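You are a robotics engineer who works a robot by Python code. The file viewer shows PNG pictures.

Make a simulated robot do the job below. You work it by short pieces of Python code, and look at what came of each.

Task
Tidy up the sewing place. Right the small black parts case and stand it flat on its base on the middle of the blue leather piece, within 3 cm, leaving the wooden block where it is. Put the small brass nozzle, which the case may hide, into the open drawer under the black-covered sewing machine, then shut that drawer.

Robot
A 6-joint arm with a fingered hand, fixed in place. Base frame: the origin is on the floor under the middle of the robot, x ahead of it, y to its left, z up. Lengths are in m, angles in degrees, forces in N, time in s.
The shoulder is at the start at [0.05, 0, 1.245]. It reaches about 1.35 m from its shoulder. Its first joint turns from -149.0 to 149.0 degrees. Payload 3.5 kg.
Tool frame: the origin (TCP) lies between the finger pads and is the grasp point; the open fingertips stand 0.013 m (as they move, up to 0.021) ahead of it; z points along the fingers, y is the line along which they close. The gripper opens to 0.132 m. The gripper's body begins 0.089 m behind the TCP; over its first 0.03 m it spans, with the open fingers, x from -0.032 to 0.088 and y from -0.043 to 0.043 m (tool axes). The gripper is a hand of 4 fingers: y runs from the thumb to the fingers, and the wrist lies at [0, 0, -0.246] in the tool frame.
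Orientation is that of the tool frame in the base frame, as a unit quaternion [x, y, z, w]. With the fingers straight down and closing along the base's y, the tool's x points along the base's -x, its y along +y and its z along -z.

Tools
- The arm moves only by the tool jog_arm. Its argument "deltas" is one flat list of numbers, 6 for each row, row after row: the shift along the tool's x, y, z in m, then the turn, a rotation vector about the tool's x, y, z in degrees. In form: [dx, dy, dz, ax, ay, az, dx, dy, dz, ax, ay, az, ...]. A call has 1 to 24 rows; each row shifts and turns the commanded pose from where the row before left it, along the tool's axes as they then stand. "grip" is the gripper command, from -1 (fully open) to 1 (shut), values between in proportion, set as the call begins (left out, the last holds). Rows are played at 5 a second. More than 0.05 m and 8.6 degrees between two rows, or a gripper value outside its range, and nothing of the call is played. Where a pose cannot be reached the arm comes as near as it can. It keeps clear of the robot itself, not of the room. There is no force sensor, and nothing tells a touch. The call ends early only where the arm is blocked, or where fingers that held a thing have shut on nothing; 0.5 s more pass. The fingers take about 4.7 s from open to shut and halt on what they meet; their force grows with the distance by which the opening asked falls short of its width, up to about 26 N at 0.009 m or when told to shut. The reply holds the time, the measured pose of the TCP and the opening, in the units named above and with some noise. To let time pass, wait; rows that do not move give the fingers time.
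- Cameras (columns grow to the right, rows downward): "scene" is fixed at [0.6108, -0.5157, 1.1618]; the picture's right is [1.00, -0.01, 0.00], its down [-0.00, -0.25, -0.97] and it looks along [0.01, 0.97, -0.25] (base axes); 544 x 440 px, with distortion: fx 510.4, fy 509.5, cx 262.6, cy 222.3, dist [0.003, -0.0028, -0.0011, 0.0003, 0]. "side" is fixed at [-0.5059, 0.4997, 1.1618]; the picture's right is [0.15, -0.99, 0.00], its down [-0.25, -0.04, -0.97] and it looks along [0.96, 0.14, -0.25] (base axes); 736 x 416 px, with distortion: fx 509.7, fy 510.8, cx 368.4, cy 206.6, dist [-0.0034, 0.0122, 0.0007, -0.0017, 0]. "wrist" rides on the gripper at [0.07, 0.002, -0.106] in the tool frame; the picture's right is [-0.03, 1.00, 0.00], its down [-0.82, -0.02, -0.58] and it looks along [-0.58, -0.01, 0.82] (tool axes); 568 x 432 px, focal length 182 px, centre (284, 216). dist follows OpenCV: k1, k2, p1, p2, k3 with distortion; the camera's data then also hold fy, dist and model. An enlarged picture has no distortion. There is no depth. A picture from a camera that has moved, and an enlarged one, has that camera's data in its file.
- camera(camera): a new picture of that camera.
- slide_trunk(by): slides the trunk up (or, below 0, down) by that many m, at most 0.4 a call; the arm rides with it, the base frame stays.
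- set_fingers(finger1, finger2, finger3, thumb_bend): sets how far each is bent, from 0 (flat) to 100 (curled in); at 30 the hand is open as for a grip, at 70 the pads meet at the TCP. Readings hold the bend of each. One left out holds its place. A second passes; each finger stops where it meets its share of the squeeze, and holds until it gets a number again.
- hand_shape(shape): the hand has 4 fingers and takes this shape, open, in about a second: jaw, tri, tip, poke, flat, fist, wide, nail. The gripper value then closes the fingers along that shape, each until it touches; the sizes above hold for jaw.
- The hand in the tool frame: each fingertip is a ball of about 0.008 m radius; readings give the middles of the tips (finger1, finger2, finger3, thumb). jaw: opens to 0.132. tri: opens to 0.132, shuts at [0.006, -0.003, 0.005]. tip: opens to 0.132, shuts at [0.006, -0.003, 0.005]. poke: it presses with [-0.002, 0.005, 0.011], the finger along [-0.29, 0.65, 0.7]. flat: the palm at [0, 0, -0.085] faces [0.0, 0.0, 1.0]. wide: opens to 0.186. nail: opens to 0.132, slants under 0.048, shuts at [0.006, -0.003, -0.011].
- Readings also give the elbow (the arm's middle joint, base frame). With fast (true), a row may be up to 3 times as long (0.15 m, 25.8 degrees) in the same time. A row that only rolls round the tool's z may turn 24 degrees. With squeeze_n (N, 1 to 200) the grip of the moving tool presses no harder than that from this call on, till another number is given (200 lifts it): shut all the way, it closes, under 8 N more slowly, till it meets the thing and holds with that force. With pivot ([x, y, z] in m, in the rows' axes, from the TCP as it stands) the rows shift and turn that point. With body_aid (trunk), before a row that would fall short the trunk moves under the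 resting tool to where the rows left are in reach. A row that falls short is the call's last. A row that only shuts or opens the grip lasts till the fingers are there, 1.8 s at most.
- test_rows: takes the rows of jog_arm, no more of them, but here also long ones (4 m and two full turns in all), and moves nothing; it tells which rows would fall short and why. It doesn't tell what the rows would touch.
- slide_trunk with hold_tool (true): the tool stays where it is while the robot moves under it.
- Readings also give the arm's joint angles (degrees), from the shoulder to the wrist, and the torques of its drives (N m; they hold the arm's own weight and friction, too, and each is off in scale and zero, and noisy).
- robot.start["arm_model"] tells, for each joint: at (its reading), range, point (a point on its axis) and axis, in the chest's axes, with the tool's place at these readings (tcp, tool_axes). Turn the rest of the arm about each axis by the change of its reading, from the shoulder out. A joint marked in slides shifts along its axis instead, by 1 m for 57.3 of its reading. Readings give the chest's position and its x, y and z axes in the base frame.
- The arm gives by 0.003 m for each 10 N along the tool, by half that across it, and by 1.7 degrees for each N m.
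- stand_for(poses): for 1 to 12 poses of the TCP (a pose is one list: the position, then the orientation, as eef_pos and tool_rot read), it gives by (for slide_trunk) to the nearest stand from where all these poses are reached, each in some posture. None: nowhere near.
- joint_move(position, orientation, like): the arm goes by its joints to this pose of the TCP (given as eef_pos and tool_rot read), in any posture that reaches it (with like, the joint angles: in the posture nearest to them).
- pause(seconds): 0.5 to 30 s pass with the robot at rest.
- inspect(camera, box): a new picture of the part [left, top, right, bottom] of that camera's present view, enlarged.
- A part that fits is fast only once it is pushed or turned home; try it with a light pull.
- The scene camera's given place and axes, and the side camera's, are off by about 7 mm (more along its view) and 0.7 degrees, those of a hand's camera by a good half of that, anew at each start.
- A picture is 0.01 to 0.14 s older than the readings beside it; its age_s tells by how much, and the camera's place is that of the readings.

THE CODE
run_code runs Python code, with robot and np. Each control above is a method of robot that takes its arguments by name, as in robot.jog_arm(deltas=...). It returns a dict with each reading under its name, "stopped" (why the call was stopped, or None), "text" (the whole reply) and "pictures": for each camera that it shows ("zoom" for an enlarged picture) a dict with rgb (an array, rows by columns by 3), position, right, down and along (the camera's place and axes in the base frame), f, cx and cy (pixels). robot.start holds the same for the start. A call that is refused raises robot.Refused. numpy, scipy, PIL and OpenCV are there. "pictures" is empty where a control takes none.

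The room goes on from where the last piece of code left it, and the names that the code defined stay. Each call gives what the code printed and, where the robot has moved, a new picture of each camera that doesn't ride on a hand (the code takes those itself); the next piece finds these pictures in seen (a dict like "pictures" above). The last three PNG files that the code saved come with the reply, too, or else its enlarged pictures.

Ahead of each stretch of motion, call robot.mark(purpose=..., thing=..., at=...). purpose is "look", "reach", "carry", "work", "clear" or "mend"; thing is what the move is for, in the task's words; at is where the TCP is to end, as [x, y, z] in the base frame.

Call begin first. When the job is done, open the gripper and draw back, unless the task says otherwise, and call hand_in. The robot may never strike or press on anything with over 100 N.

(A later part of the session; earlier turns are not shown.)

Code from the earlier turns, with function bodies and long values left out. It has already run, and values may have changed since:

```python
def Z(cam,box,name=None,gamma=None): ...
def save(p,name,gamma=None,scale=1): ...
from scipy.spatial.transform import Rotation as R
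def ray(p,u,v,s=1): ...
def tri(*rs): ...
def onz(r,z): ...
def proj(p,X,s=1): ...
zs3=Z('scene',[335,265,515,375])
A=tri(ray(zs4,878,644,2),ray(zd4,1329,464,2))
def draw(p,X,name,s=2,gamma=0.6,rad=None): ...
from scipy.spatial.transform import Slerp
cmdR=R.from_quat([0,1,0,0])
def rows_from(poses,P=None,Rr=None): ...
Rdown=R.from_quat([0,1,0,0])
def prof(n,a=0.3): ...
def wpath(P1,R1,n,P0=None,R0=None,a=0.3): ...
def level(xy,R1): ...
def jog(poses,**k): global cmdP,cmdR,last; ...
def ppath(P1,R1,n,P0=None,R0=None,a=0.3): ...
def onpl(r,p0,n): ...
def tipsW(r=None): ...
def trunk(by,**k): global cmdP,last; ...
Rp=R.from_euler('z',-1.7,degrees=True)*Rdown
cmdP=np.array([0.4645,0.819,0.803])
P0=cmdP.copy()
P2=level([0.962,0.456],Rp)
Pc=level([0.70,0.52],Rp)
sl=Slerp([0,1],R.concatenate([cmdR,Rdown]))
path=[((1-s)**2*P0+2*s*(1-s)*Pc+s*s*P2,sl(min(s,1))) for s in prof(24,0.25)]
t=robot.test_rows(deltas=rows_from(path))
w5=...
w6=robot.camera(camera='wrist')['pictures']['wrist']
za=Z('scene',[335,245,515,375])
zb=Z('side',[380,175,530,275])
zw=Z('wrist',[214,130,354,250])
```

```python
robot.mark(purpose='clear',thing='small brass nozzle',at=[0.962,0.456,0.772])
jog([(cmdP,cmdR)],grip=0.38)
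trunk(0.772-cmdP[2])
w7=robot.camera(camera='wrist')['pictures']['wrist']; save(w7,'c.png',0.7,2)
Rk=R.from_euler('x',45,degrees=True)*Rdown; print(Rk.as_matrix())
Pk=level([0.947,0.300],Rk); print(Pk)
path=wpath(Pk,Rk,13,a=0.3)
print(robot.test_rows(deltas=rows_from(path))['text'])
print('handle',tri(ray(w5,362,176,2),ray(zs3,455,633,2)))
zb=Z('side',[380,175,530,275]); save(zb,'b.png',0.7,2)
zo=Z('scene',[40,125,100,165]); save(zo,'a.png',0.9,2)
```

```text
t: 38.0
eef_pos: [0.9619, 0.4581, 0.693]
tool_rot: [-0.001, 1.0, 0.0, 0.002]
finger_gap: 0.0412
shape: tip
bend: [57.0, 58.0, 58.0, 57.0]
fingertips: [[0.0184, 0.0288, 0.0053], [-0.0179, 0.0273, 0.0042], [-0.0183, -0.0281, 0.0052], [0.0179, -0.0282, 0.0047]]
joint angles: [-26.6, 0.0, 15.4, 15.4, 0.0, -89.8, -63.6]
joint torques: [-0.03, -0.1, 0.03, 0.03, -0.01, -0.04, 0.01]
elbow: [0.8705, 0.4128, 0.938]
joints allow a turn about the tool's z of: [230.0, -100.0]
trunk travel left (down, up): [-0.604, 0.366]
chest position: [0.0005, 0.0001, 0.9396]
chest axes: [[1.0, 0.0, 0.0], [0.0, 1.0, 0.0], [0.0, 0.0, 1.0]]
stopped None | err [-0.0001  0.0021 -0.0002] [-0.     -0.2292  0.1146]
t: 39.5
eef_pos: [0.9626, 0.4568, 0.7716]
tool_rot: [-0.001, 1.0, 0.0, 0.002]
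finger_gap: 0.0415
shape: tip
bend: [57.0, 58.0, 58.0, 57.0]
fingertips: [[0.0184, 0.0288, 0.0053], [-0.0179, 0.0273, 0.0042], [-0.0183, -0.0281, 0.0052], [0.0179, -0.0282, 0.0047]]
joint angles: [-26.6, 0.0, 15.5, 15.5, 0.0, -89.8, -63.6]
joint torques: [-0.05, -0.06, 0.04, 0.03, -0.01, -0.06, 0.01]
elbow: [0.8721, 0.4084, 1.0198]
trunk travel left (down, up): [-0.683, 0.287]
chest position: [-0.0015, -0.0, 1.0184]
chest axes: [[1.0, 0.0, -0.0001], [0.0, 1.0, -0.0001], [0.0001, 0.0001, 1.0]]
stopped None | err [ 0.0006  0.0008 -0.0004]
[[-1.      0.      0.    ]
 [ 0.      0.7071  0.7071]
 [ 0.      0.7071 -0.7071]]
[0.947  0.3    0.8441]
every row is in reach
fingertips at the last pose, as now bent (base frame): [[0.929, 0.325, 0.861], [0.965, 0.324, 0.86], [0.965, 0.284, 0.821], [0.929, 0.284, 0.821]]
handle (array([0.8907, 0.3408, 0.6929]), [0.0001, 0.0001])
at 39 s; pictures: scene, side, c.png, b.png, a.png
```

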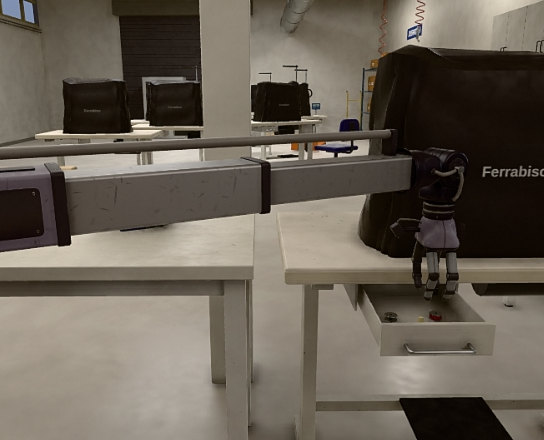

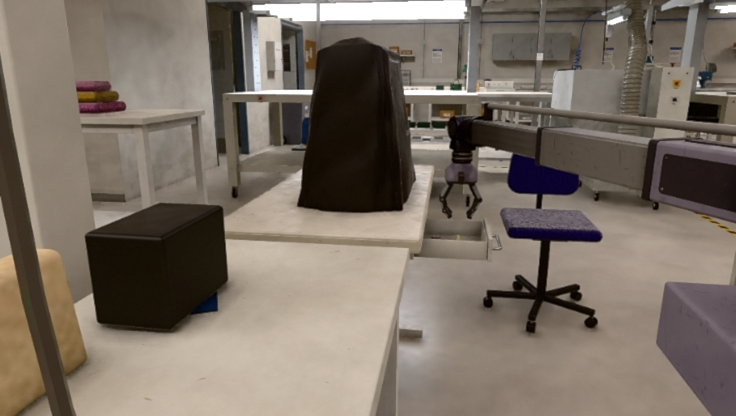

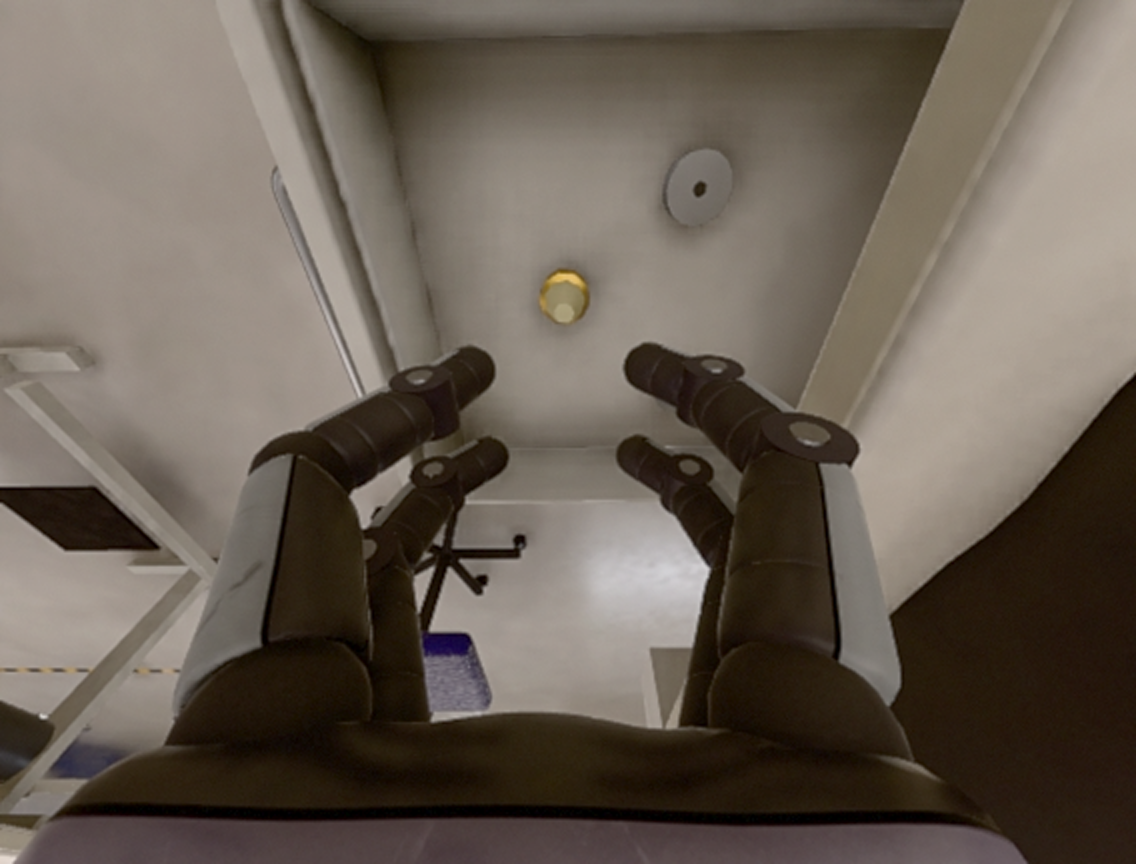

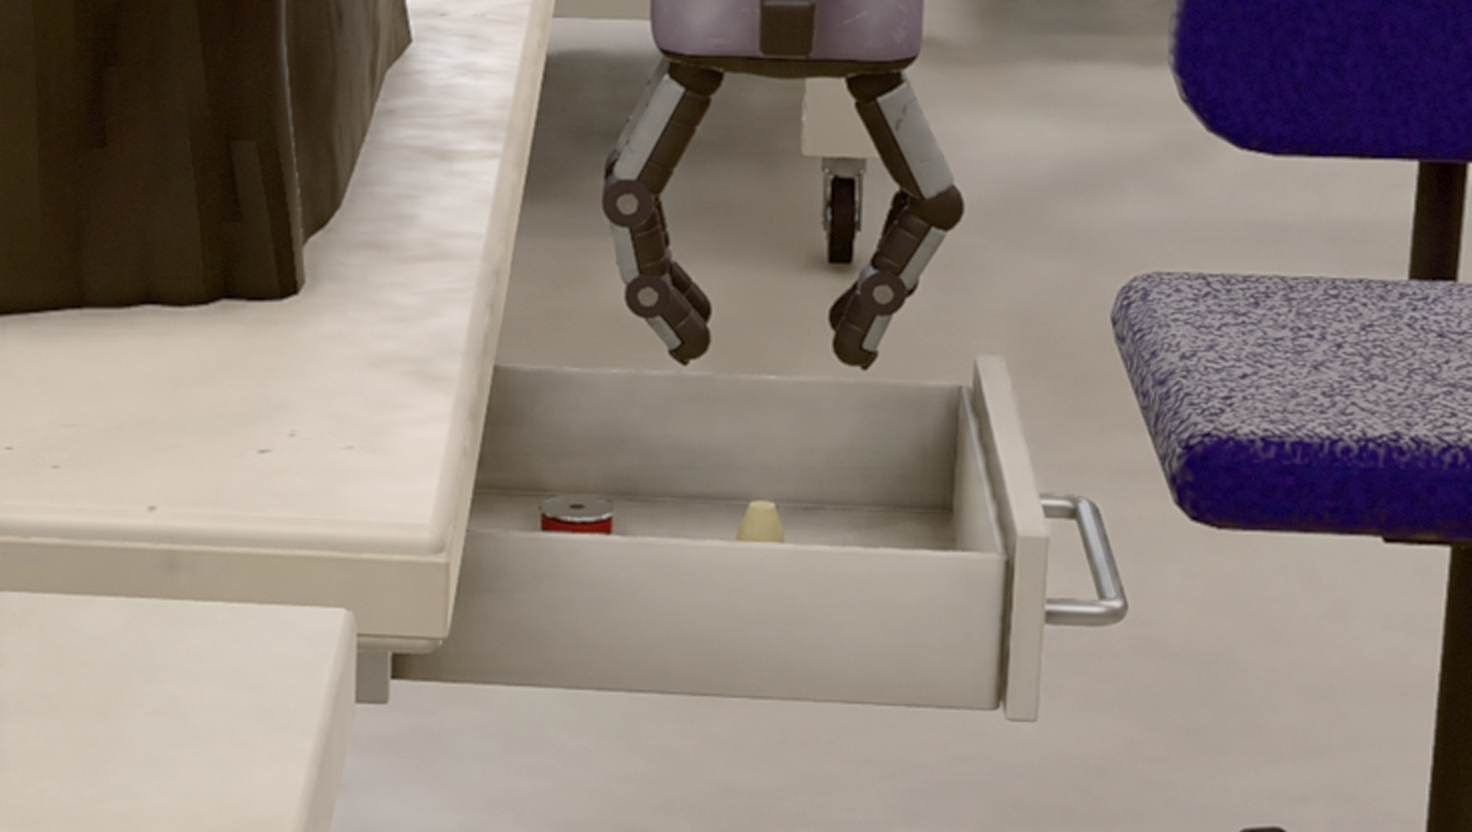

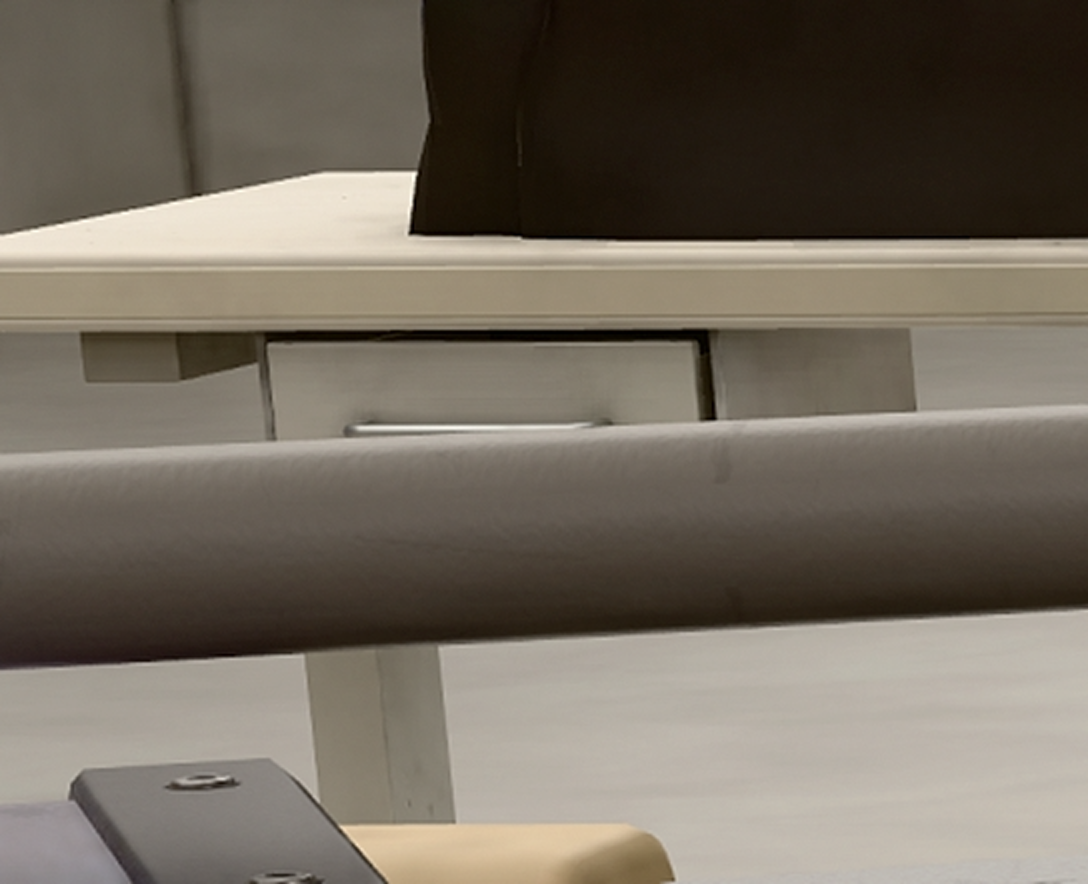

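```python
robot.mark(purpose='reach',thing='open drawer',at=[0.947,0.300,0.682])
jog(path,grip=1,squeeze_n=200)
trunk(0.682-cmdP[2])
zb=Z('side',[400,185,570,290]); save(zb,'b.png',0.7,2)
za=Z('scene',[335,245,544,400]); save(za,'a.png',0.7,2)
zo=Z('scene',[50,138,85,158]); save(zo,'c.png',0.9,2)
```

```text
t: 42.6
eef_pos: [0.948, 0.3002, 0.8446]
tool_rot: [0.001, 0.924, 0.382, -0.002]
finger_gap: 0.0003
shape: tip
bend: [71.0, 71.0, 71.0, 70.0]
fingertips: [[0.0176, 0.0044, 0.0051], [-0.0182, 0.0061, 0.0053], [-0.0181, -0.0062, 0.0056], [0.0184, -0.0064, 0.0052]]
joint angles: [-8.0, 0.0, 12.2, 12.2, 44.7, -84.4, -84.1]
joint torques: [-0.37, -0.06, 0.4, 0.44, 0.66, 0.06, 0.03]
elbow: [0.8459, 0.1134, 1.0173]
joints allow a turn about the tool's z of: [250.0, -80.0]
trunk travel left (down, up): [-0.683, 0.287]
chest position: [-0.0016, -0.0, 1.0189]
chest axes: [[1.0, 0.0, 0.0], [0.0, 1.0, 0.0], [0.0, 0.0, 1.0]]
stopped None | err [0.001  0.0002 0.0005] [-0.0776  0.2556 -0.0182]
t: 45.0
eef_pos: [0.9467, 0.3006, 0.6824]
tool_rot: [0.001, 0.924, 0.382, -0.002]
finger_gap: 0.0022
shape: tip
bend: [71.0, 71.0, 71.0, 69.0]
fingertips: [[0.0176, 0.0044, 0.0051], [-0.018, 0.0077, 0.0044], [-0.0177, -0.0057, 0.0041], [0.0174, -0.0085, 0.0038]]
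joint angles: [-8.0, 0.0, 12.2, 12.2, 44.7, -84.4, -84.1]
joint torques: [-0.31, -0.09, -0.04, -0.09, 0.65, 0.06, 0.03]
elbow: [0.8511, 0.1139, 0.8567]
trunk travel left (down, up): [-0.521, 0.449]
chest position: [0.0005, -0.0011, 0.8569]
chest axes: [[1.0, 0.0, 0.0], [0.0, 1.0, 0.0], [0.0, 0.0, 1.0]]
stopped None | err [-0.0003  0.0006  0.0004]
at 45 s; pictures: scene, side, b.png, a.png, c.png
```

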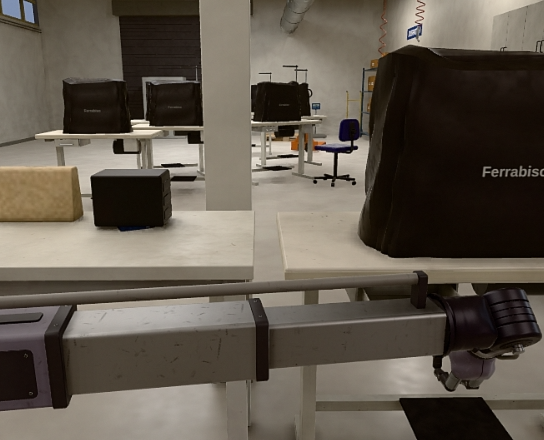

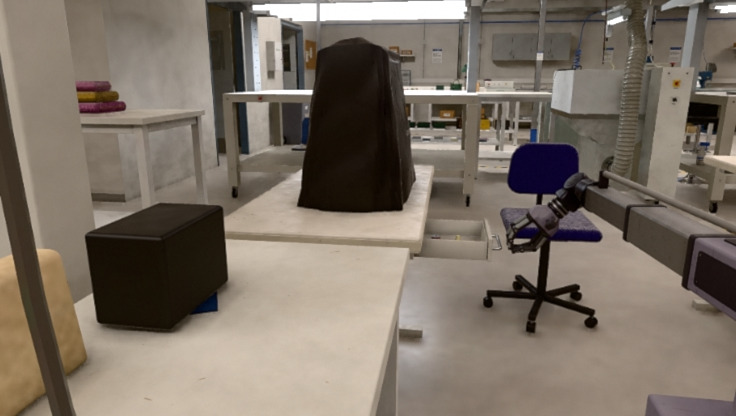

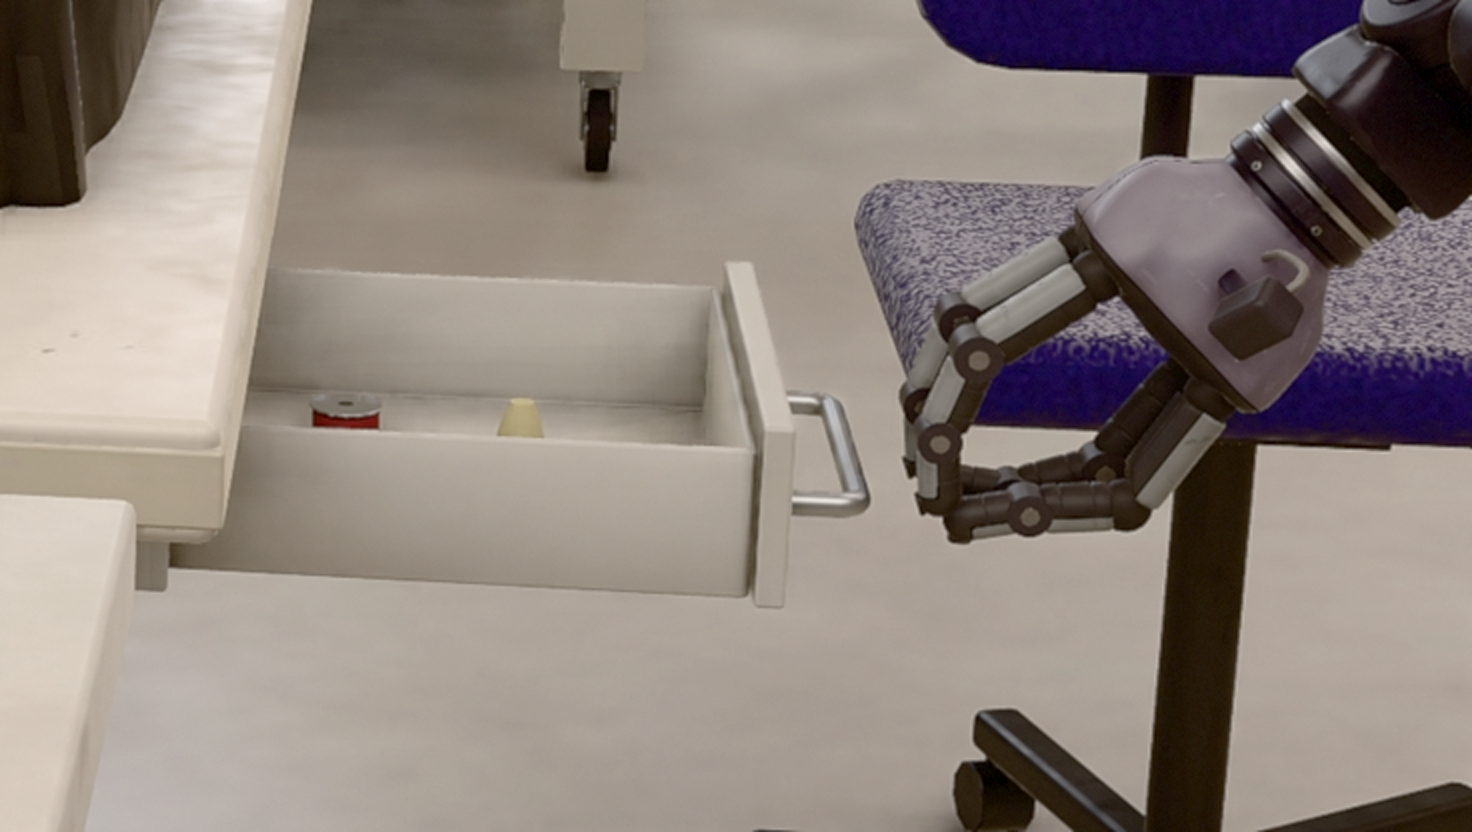

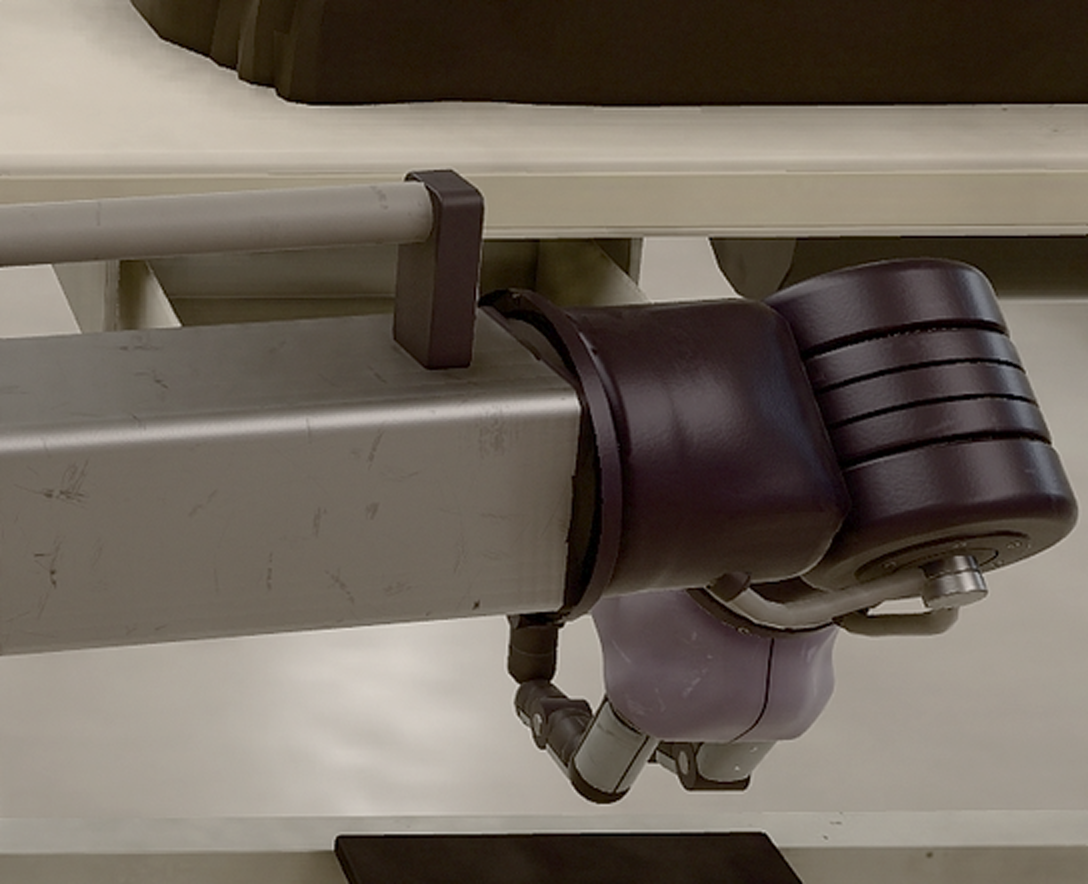

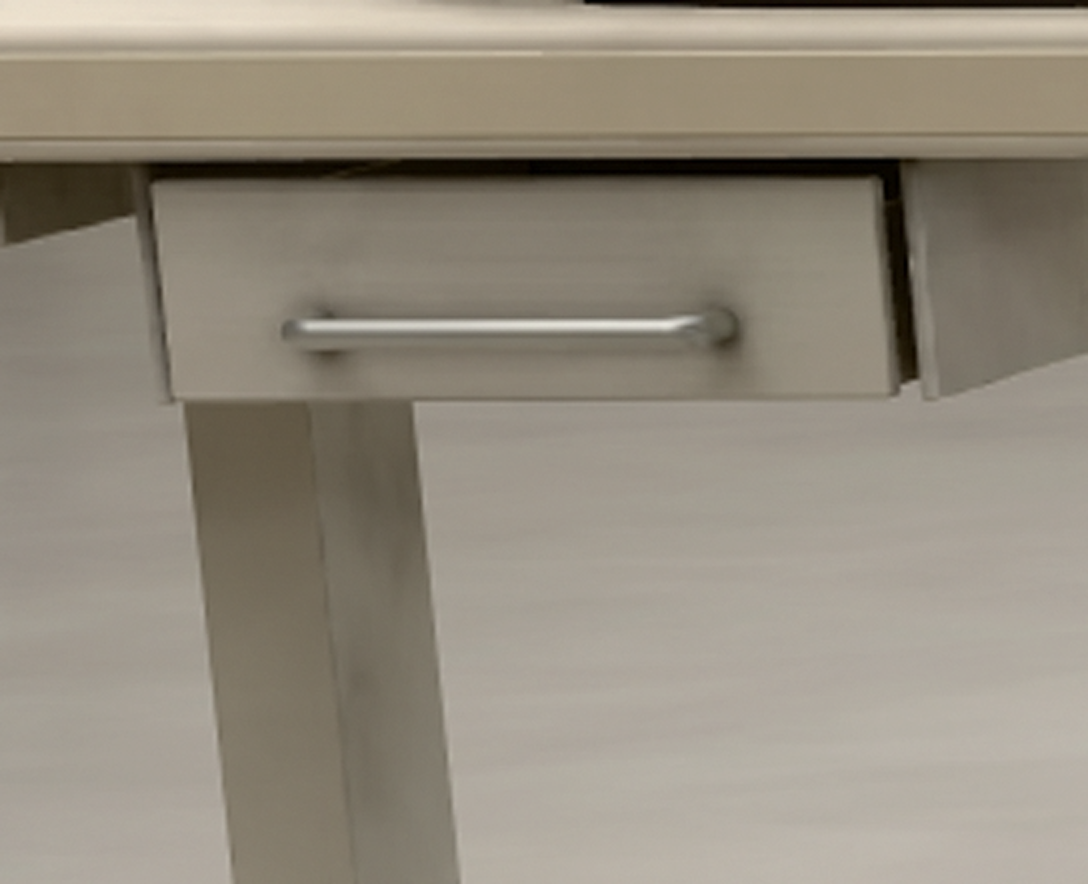

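```python
Pe=cmdP+[0,0.224,0]
path=wpath(Pe,Rk,24,a=0.3)
t=robot.test_rows(deltas=rows_from(path)); print(t['text'])
if 'would fall short' not in t['text']:
    robot.mark(purpose='work',thing='open drawer',at=[float(x) for x in Pe])
    jog(path)
    zb=Z('side',[385,205,485,275]); save(zb,'b.png',0.7,2)
    za=Z('scene',[335,245,515,375]); save(za,'a.png',0.7,2)
    w8=robot.camera(camera='wrist')['pictures']['wrist']; save(w8,'c.png',0.7,2)
```

```text
every row is in reach
fingertips at the last pose, as now bent (base frame): [[0.93, 0.531, 0.682], [0.966, 0.532, 0.684], [0.966, 0.523, 0.675], [0.93, 0.521, 0.674]]
t: 50.3
eef_pos: [0.947, 0.5234, 0.6831]
tool_rot: [0.001, 0.924, 0.382, -0.002]
finger_gap: 0.011
shape: tip
bend: [73.0, 72.0, 71.0, 67.0]
fingertips: [[0.0179, 0.0028, 0.0021], [-0.0177, 0.005, 0.0009], [-0.019, -0.0068, 0.0019], [0.0179, -0.0086, 0.0022]]
joint angles: [-21.2, 0.0, 13.8, 13.8, 43.0, -75.2, -74.4]
joint torques: [-2.75, -0.08, 1.5, 1.85, 1.2, 0.43, -0.01]
elbow: [0.8558, 0.3143, 0.8578]
joints allow a turn about the tool's z of: [240.0, -90.0]
trunk travel left (down, up): [-0.521, 0.449]
chest position: [0.0005, -0.0012, 0.8568]
chest axes: [[1.0, 0.0, 0.0], [0.0, 1.0, 0.0001], [0.0, -0.0001, 1.0]]
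stopped None | err [ 0.     -0.0006  0.0011] [-0.0776  0.2556 -0.0182]
at 53 s; pictures: scene, side, b.png, a.png, c.png
```

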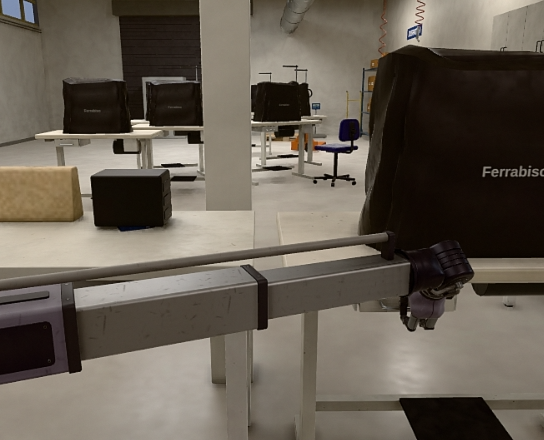

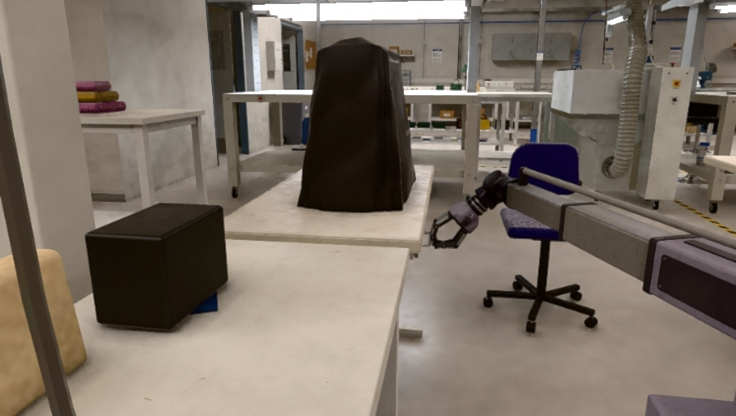

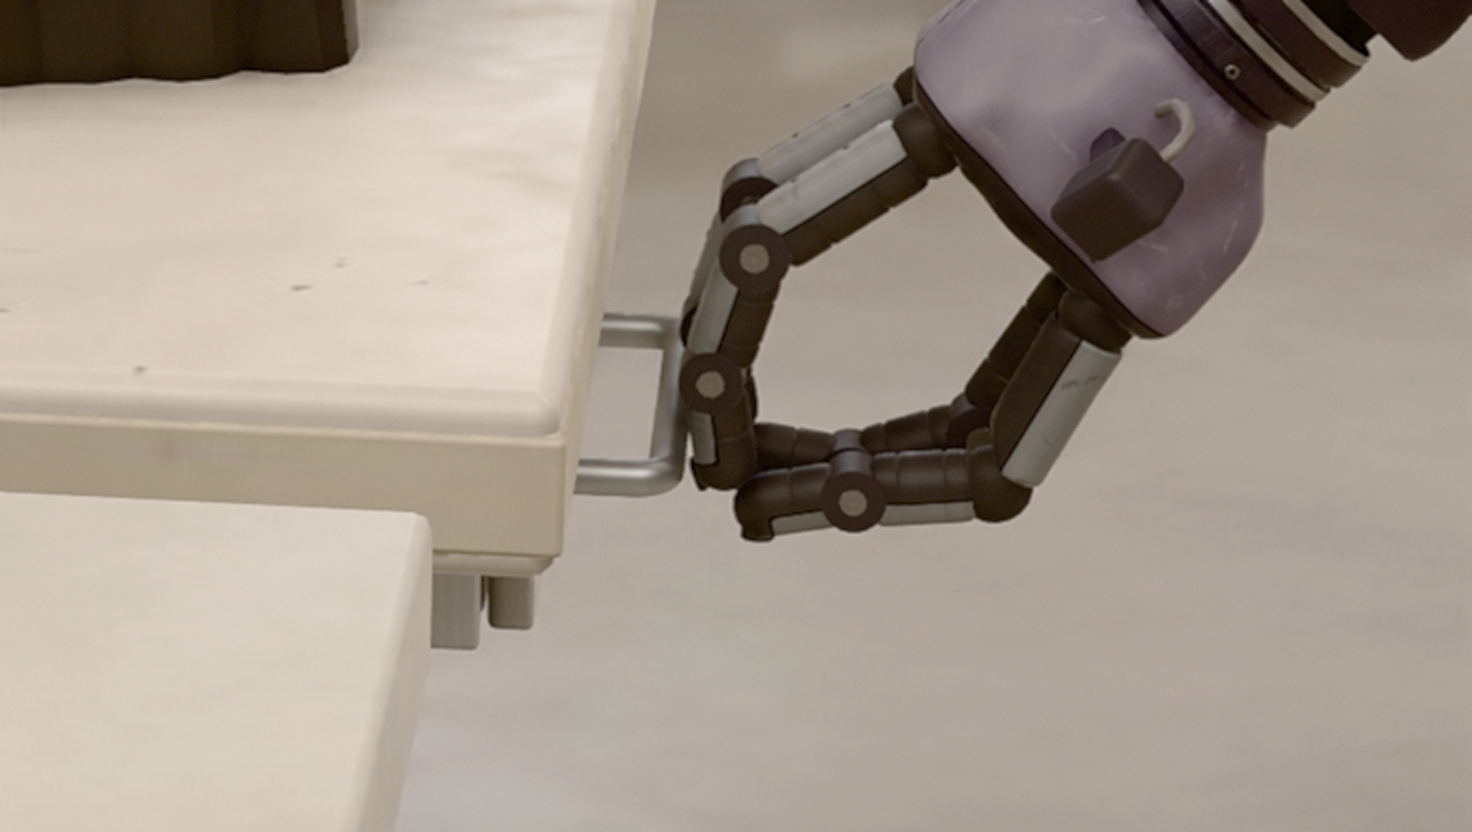

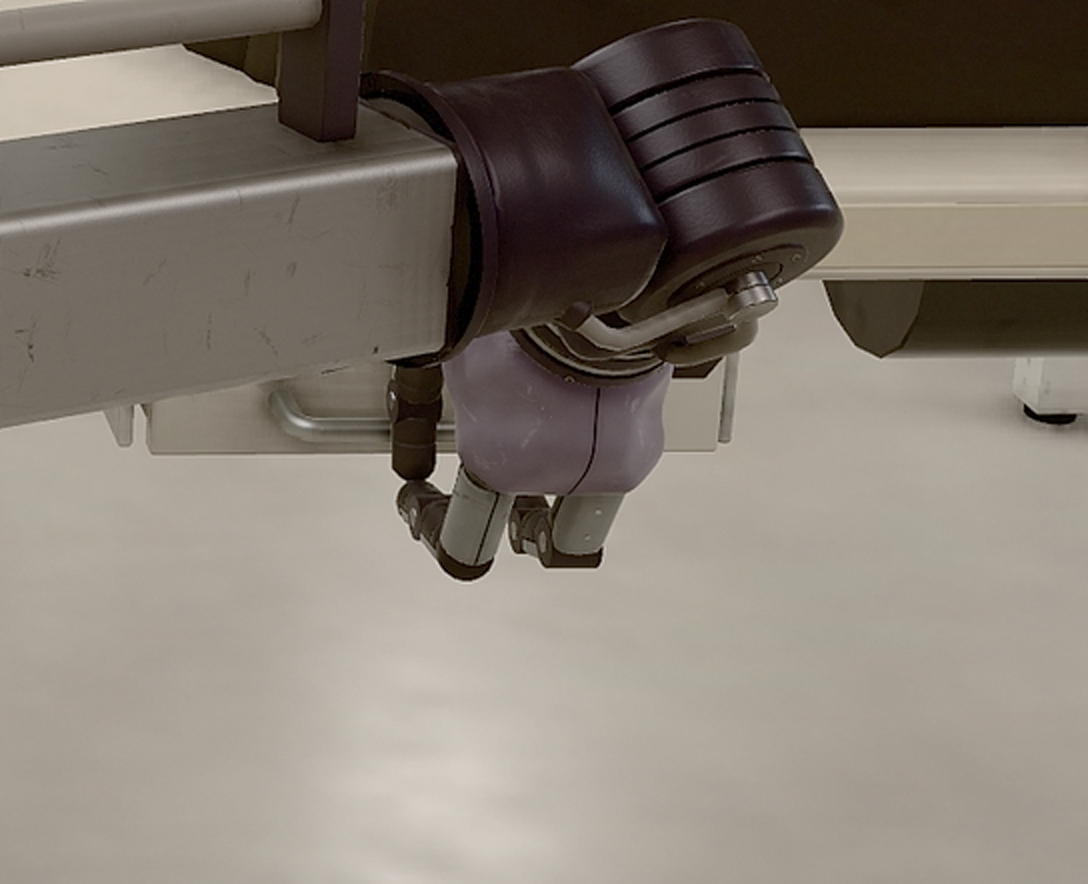

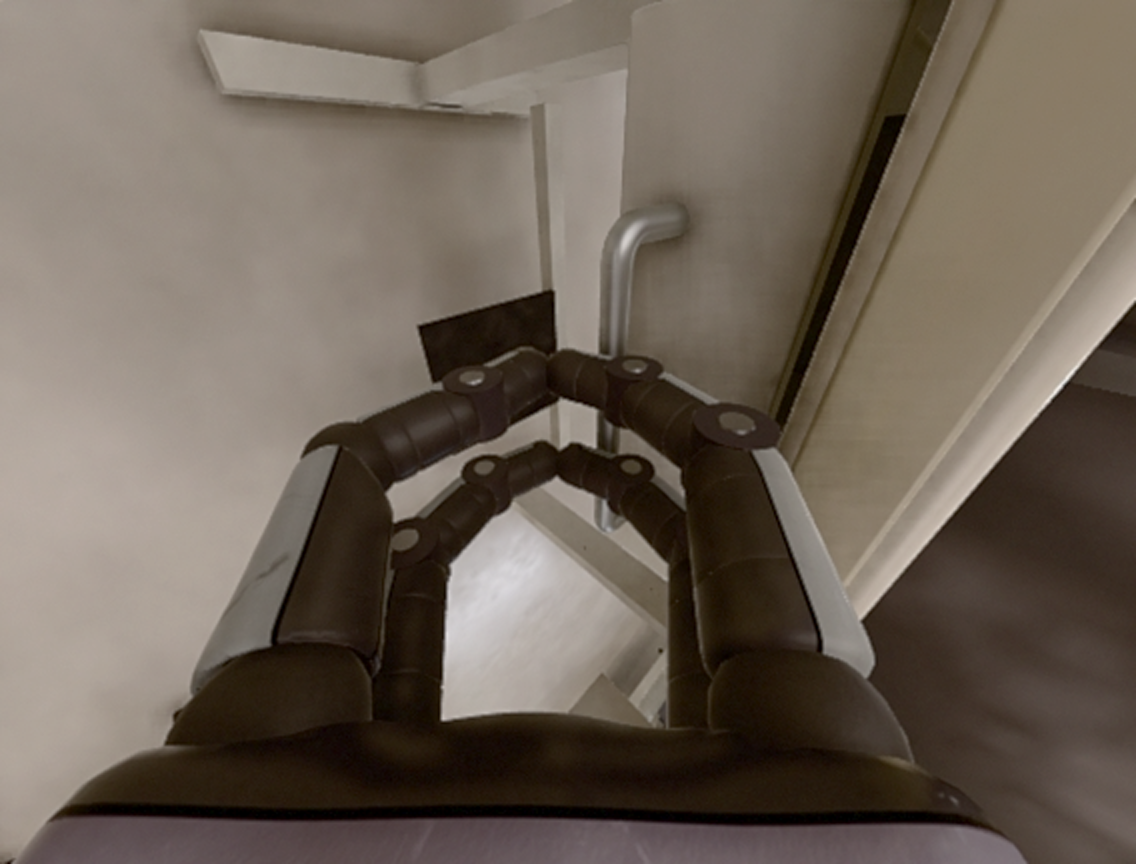

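```python
zb_prev=zb
Pe=cmdP+[0,0.005,0]
robot.mark(purpose='work',thing='open drawer',at=[float(x) for x in Pe])
jog(wpath(Pe,Rk,2))
zb=Z('side',[385,205,485,275]); save(zb,'b.png',0.7,2)
```

```text
t: 54.1
eef_pos: [0.947, 0.5247, 0.6838]
tool_rot: [0.001, 0.924, 0.382, -0.002]
finger_gap: 0.0134
shape: tip
bend: [73.0, 73.0, 70.0, 66.0]
fingertips: [[0.0178, 0.0022, 0.0005], [-0.0184, 0.0025, 0.0001], [-0.0178, -0.0096, 0.003], [0.0178, -0.0117, 0.0035]]
joint angles: [-21.3, 0.0, 13.9, 13.9, 43.0, -75.2, -74.4]
joint torques: [-9.11, -0.1, 4.0, 4.95, 1.81, 0.99, 0.03]
elbow: [0.8569, 0.3135, 0.8544]
joints allow a turn about the tool's z of: [240.0, -90.0]
trunk travel left (down, up): [-0.521, 0.449]
chest position: [0.0003, -0.0016, 0.8568]
chest axes: [[1.0, 0.0, 0.0002], [0.0, 1.0, 0.0007], [-0.0002, -0.0007, 1.0]]
stopped None | err [ 0.     -0.0043  0.0018] [-0.0776  0.2556 -0.0182]
at 55 s; pictures: scene, side, b.png
```

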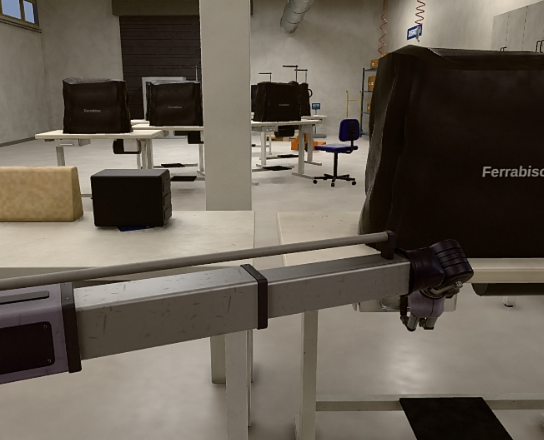

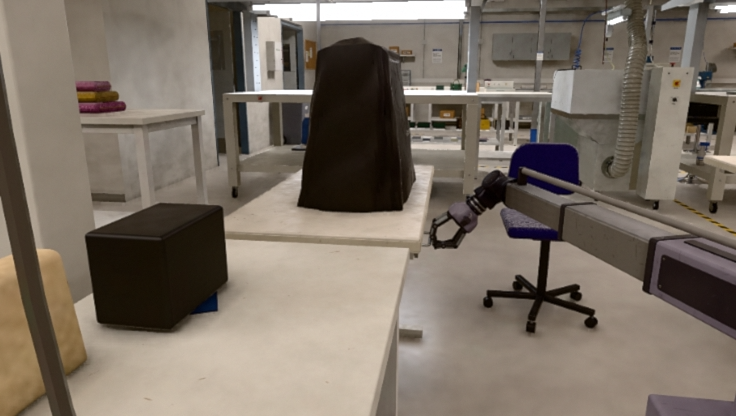

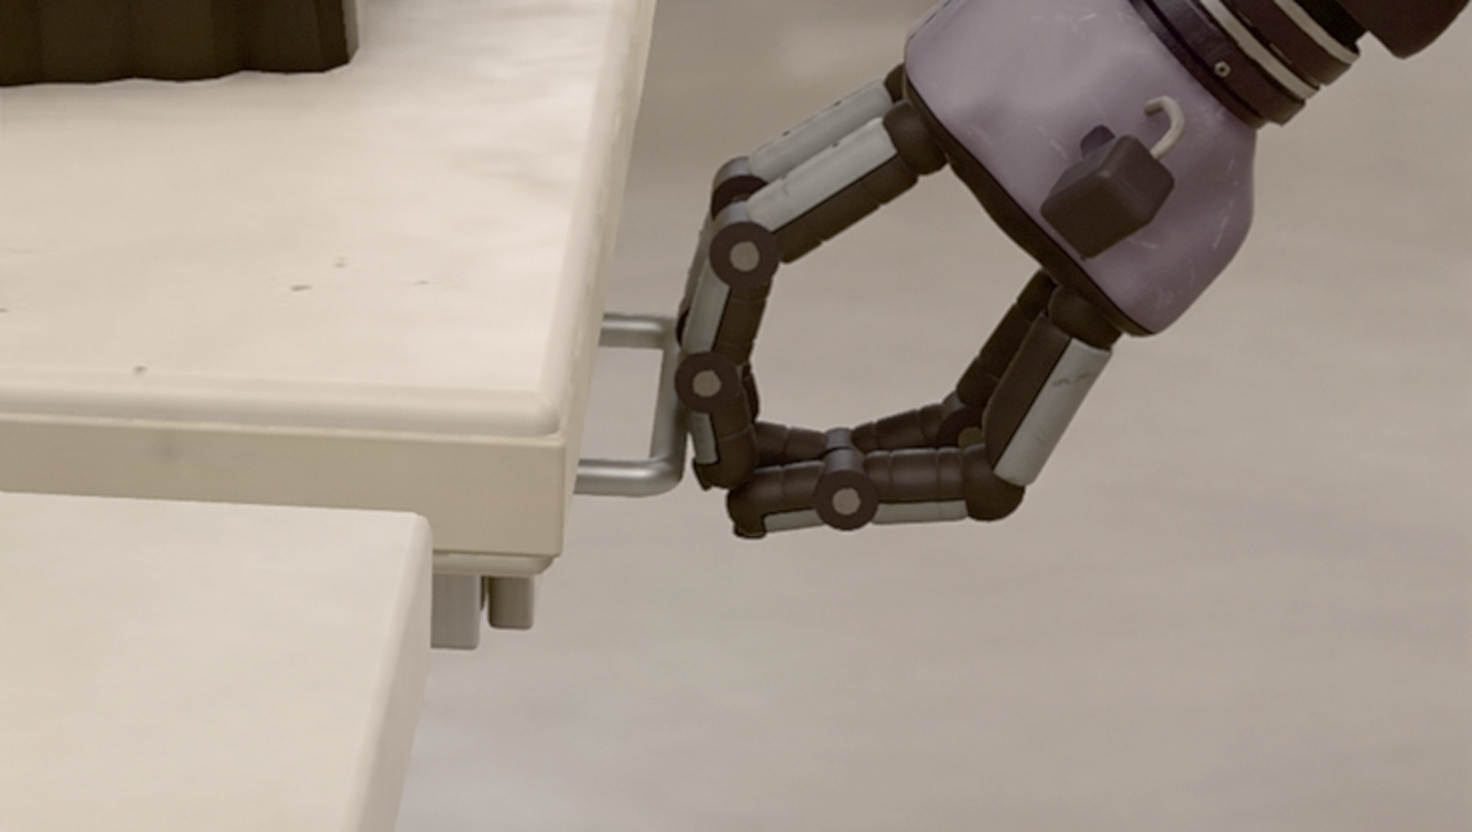

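```python
Pe=level([0.80,0.30],Rk)
path=wpath(Pe,Rk,14,a=0.2)
t=robot.test_rows(deltas=rows_from(path)); print(t['text'])
if 'would fall short' not in t['text']:
    robot.mark(purpose='clear',thing='drawer',at=[float(x) for x in Pe])
    jog(path,grip=-1)
    zb=Z('side',[385,205,485,275]); save(zb,'b.png',0.7,2)
    za=Z('scene',[75,150,185,240]); zc=Z('side',[40,190,300,340])
    save(za,'a.png',0.6,2); save(zc,'c.png',0.6,2)
```

```text
every row is in reach
fingertips at the last pose, as now bent (base frame): [[0.783, 0.3, 0.683], [0.819, 0.301, 0.686], [0.819, 0.295, 0.674], [0.783, 0.294, 0.673]]
t: 60.1
eef_pos: [0.801, 0.3007, 0.6825]
tool_rot: [0.001, 0.924, 0.382, -0.001]
finger_gap: 0.1316
shape: tip
bend: [30.0, 30.0, 30.0, 30.0]
fingertips: [[0.0183, 0.073, 0.0061], [-0.0181, 0.0742, 0.0052], [-0.0181, -0.0741, 0.0053], [0.0182, -0.0744, 0.0046]]
joint angles: [-9.5, 0.0, 8.1, 8.1, 44.6, -83.3, -83.1]
joint torques: [-0.39, -0.06, 0.61, 0.68, 0.64, 0.02, 0.02]
elbow: [0.7027, 0.11, 0.8564]
joints allow a turn about the tool's z of: [250.0, -80.0]
trunk travel left (down, up): [-0.521, 0.449]
chest position: [0.0005, -0.0012, 0.8568]
chest axes: [[1.0, 0.0, 0.0001], [0.0, 1.0, 0.0001], [-0.0001, -0.0001, 1.0]]
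stopped None | err [0.001  0.0007 0.0005] [-0.0776  0.1497 -0.062 ]
at 60 s; pictures: scene, side, b.png, a.png, c.png
```

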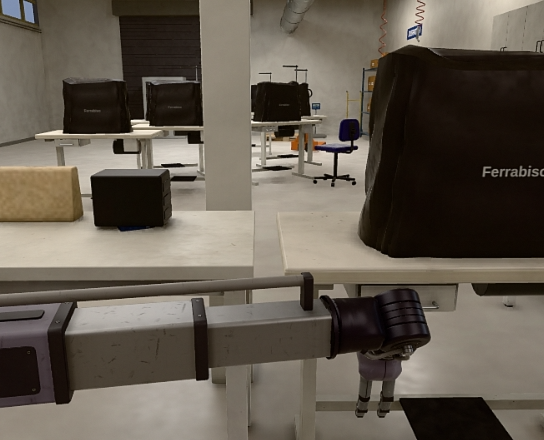

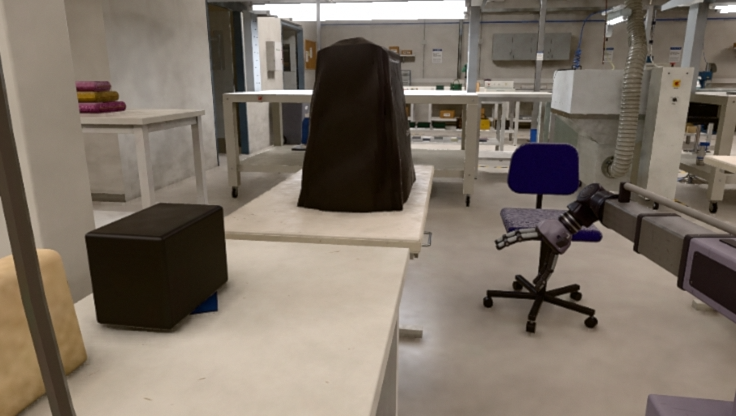

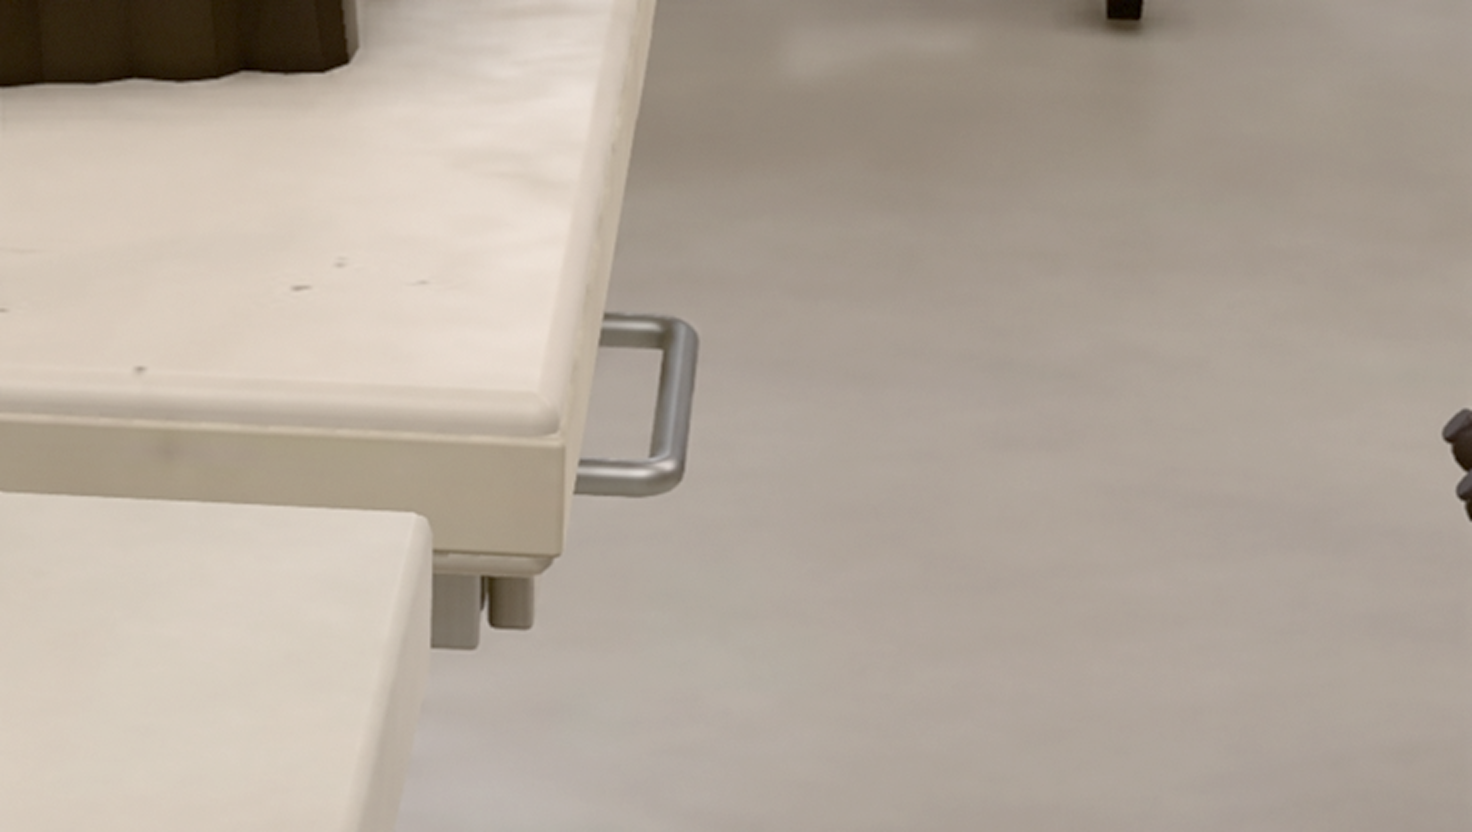

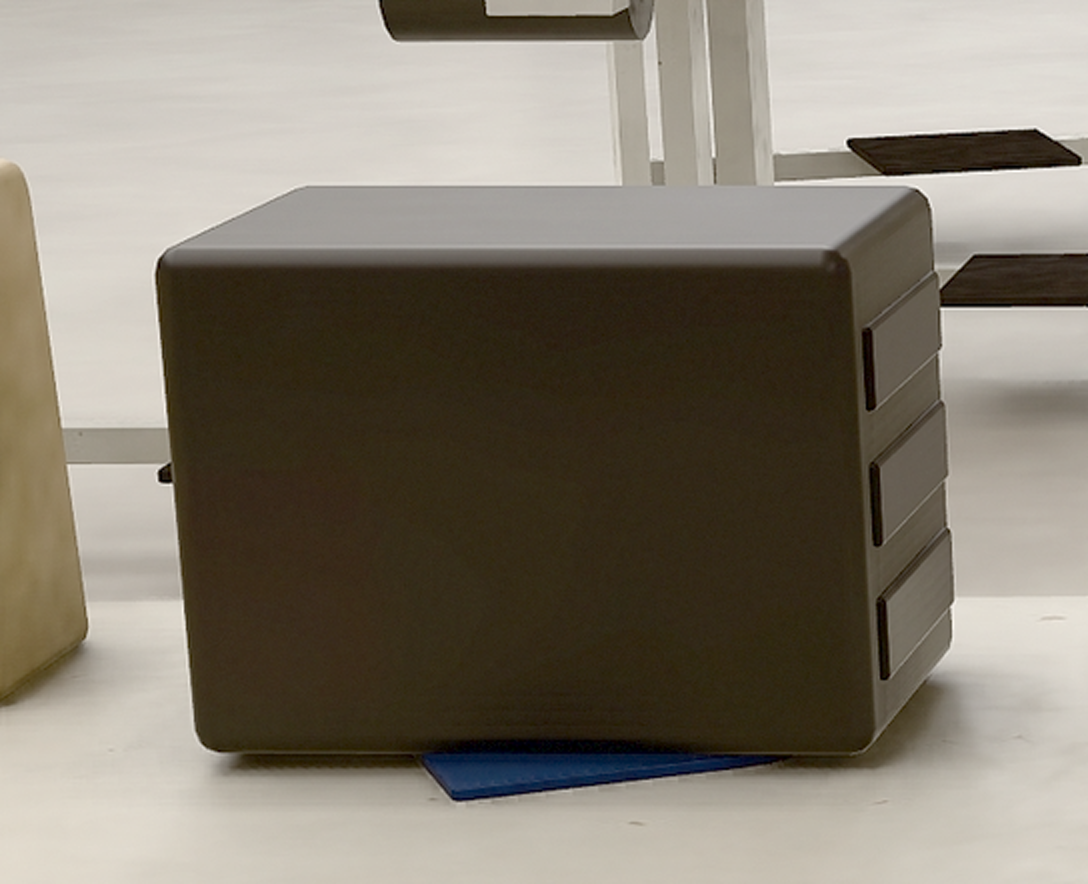

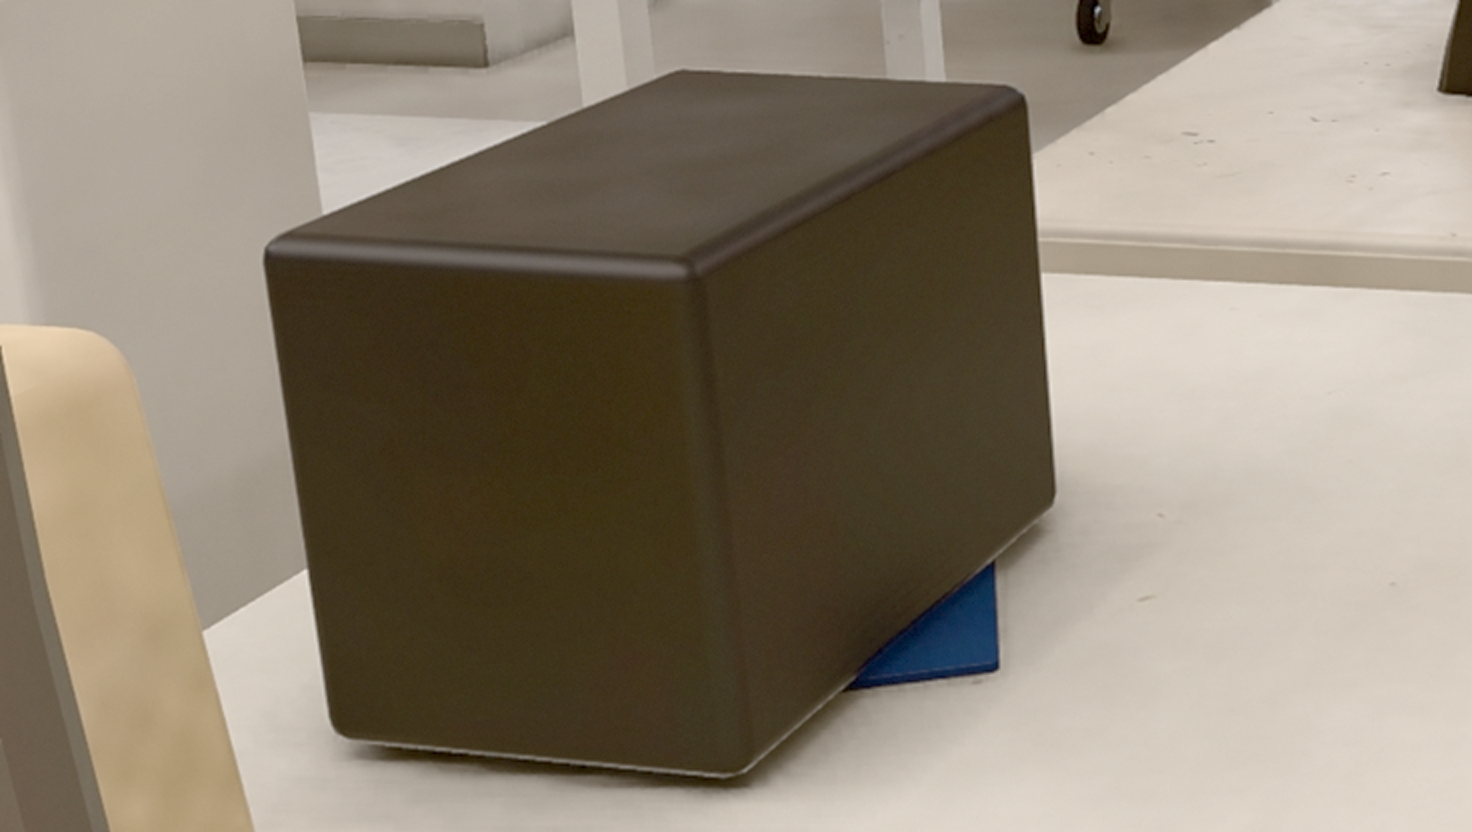

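```python
Cs=np.array([tri(ray(za,*a,2),ray(zc,*b,2))[0] for a,b in [((163,259),(694,268)),((835,258),(1020,93)),((917,192),(682,73)),((303,192),(270,249))]])
print(Cs,Cs.mean(0),'offset',Cs.mean(0)[:2]-[0.241,0.9547])
print('leather corner',tri(ray(za,454,795,2),ray(zc,998,663,2)),'was',A[0])
```

```text
[[0.1435 0.8939 0.9335]
 [0.3346 0.8899 0.933 ]
 [0.3374 1.0087 0.9344]
 [0.147  1.0174 0.933 ]] [0.2407 0.9525 0.9335] offset [-0.0003 -0.0022]
leather corner (array([0.2251, 0.8591, 0.7852]), [0.0012, 0.0012]) was [0.2256 0.8595 0.7863]
at 60 s; pictures: none, as the robot has not moved
```

Request:
hand_in()

```text
Handed in.
```

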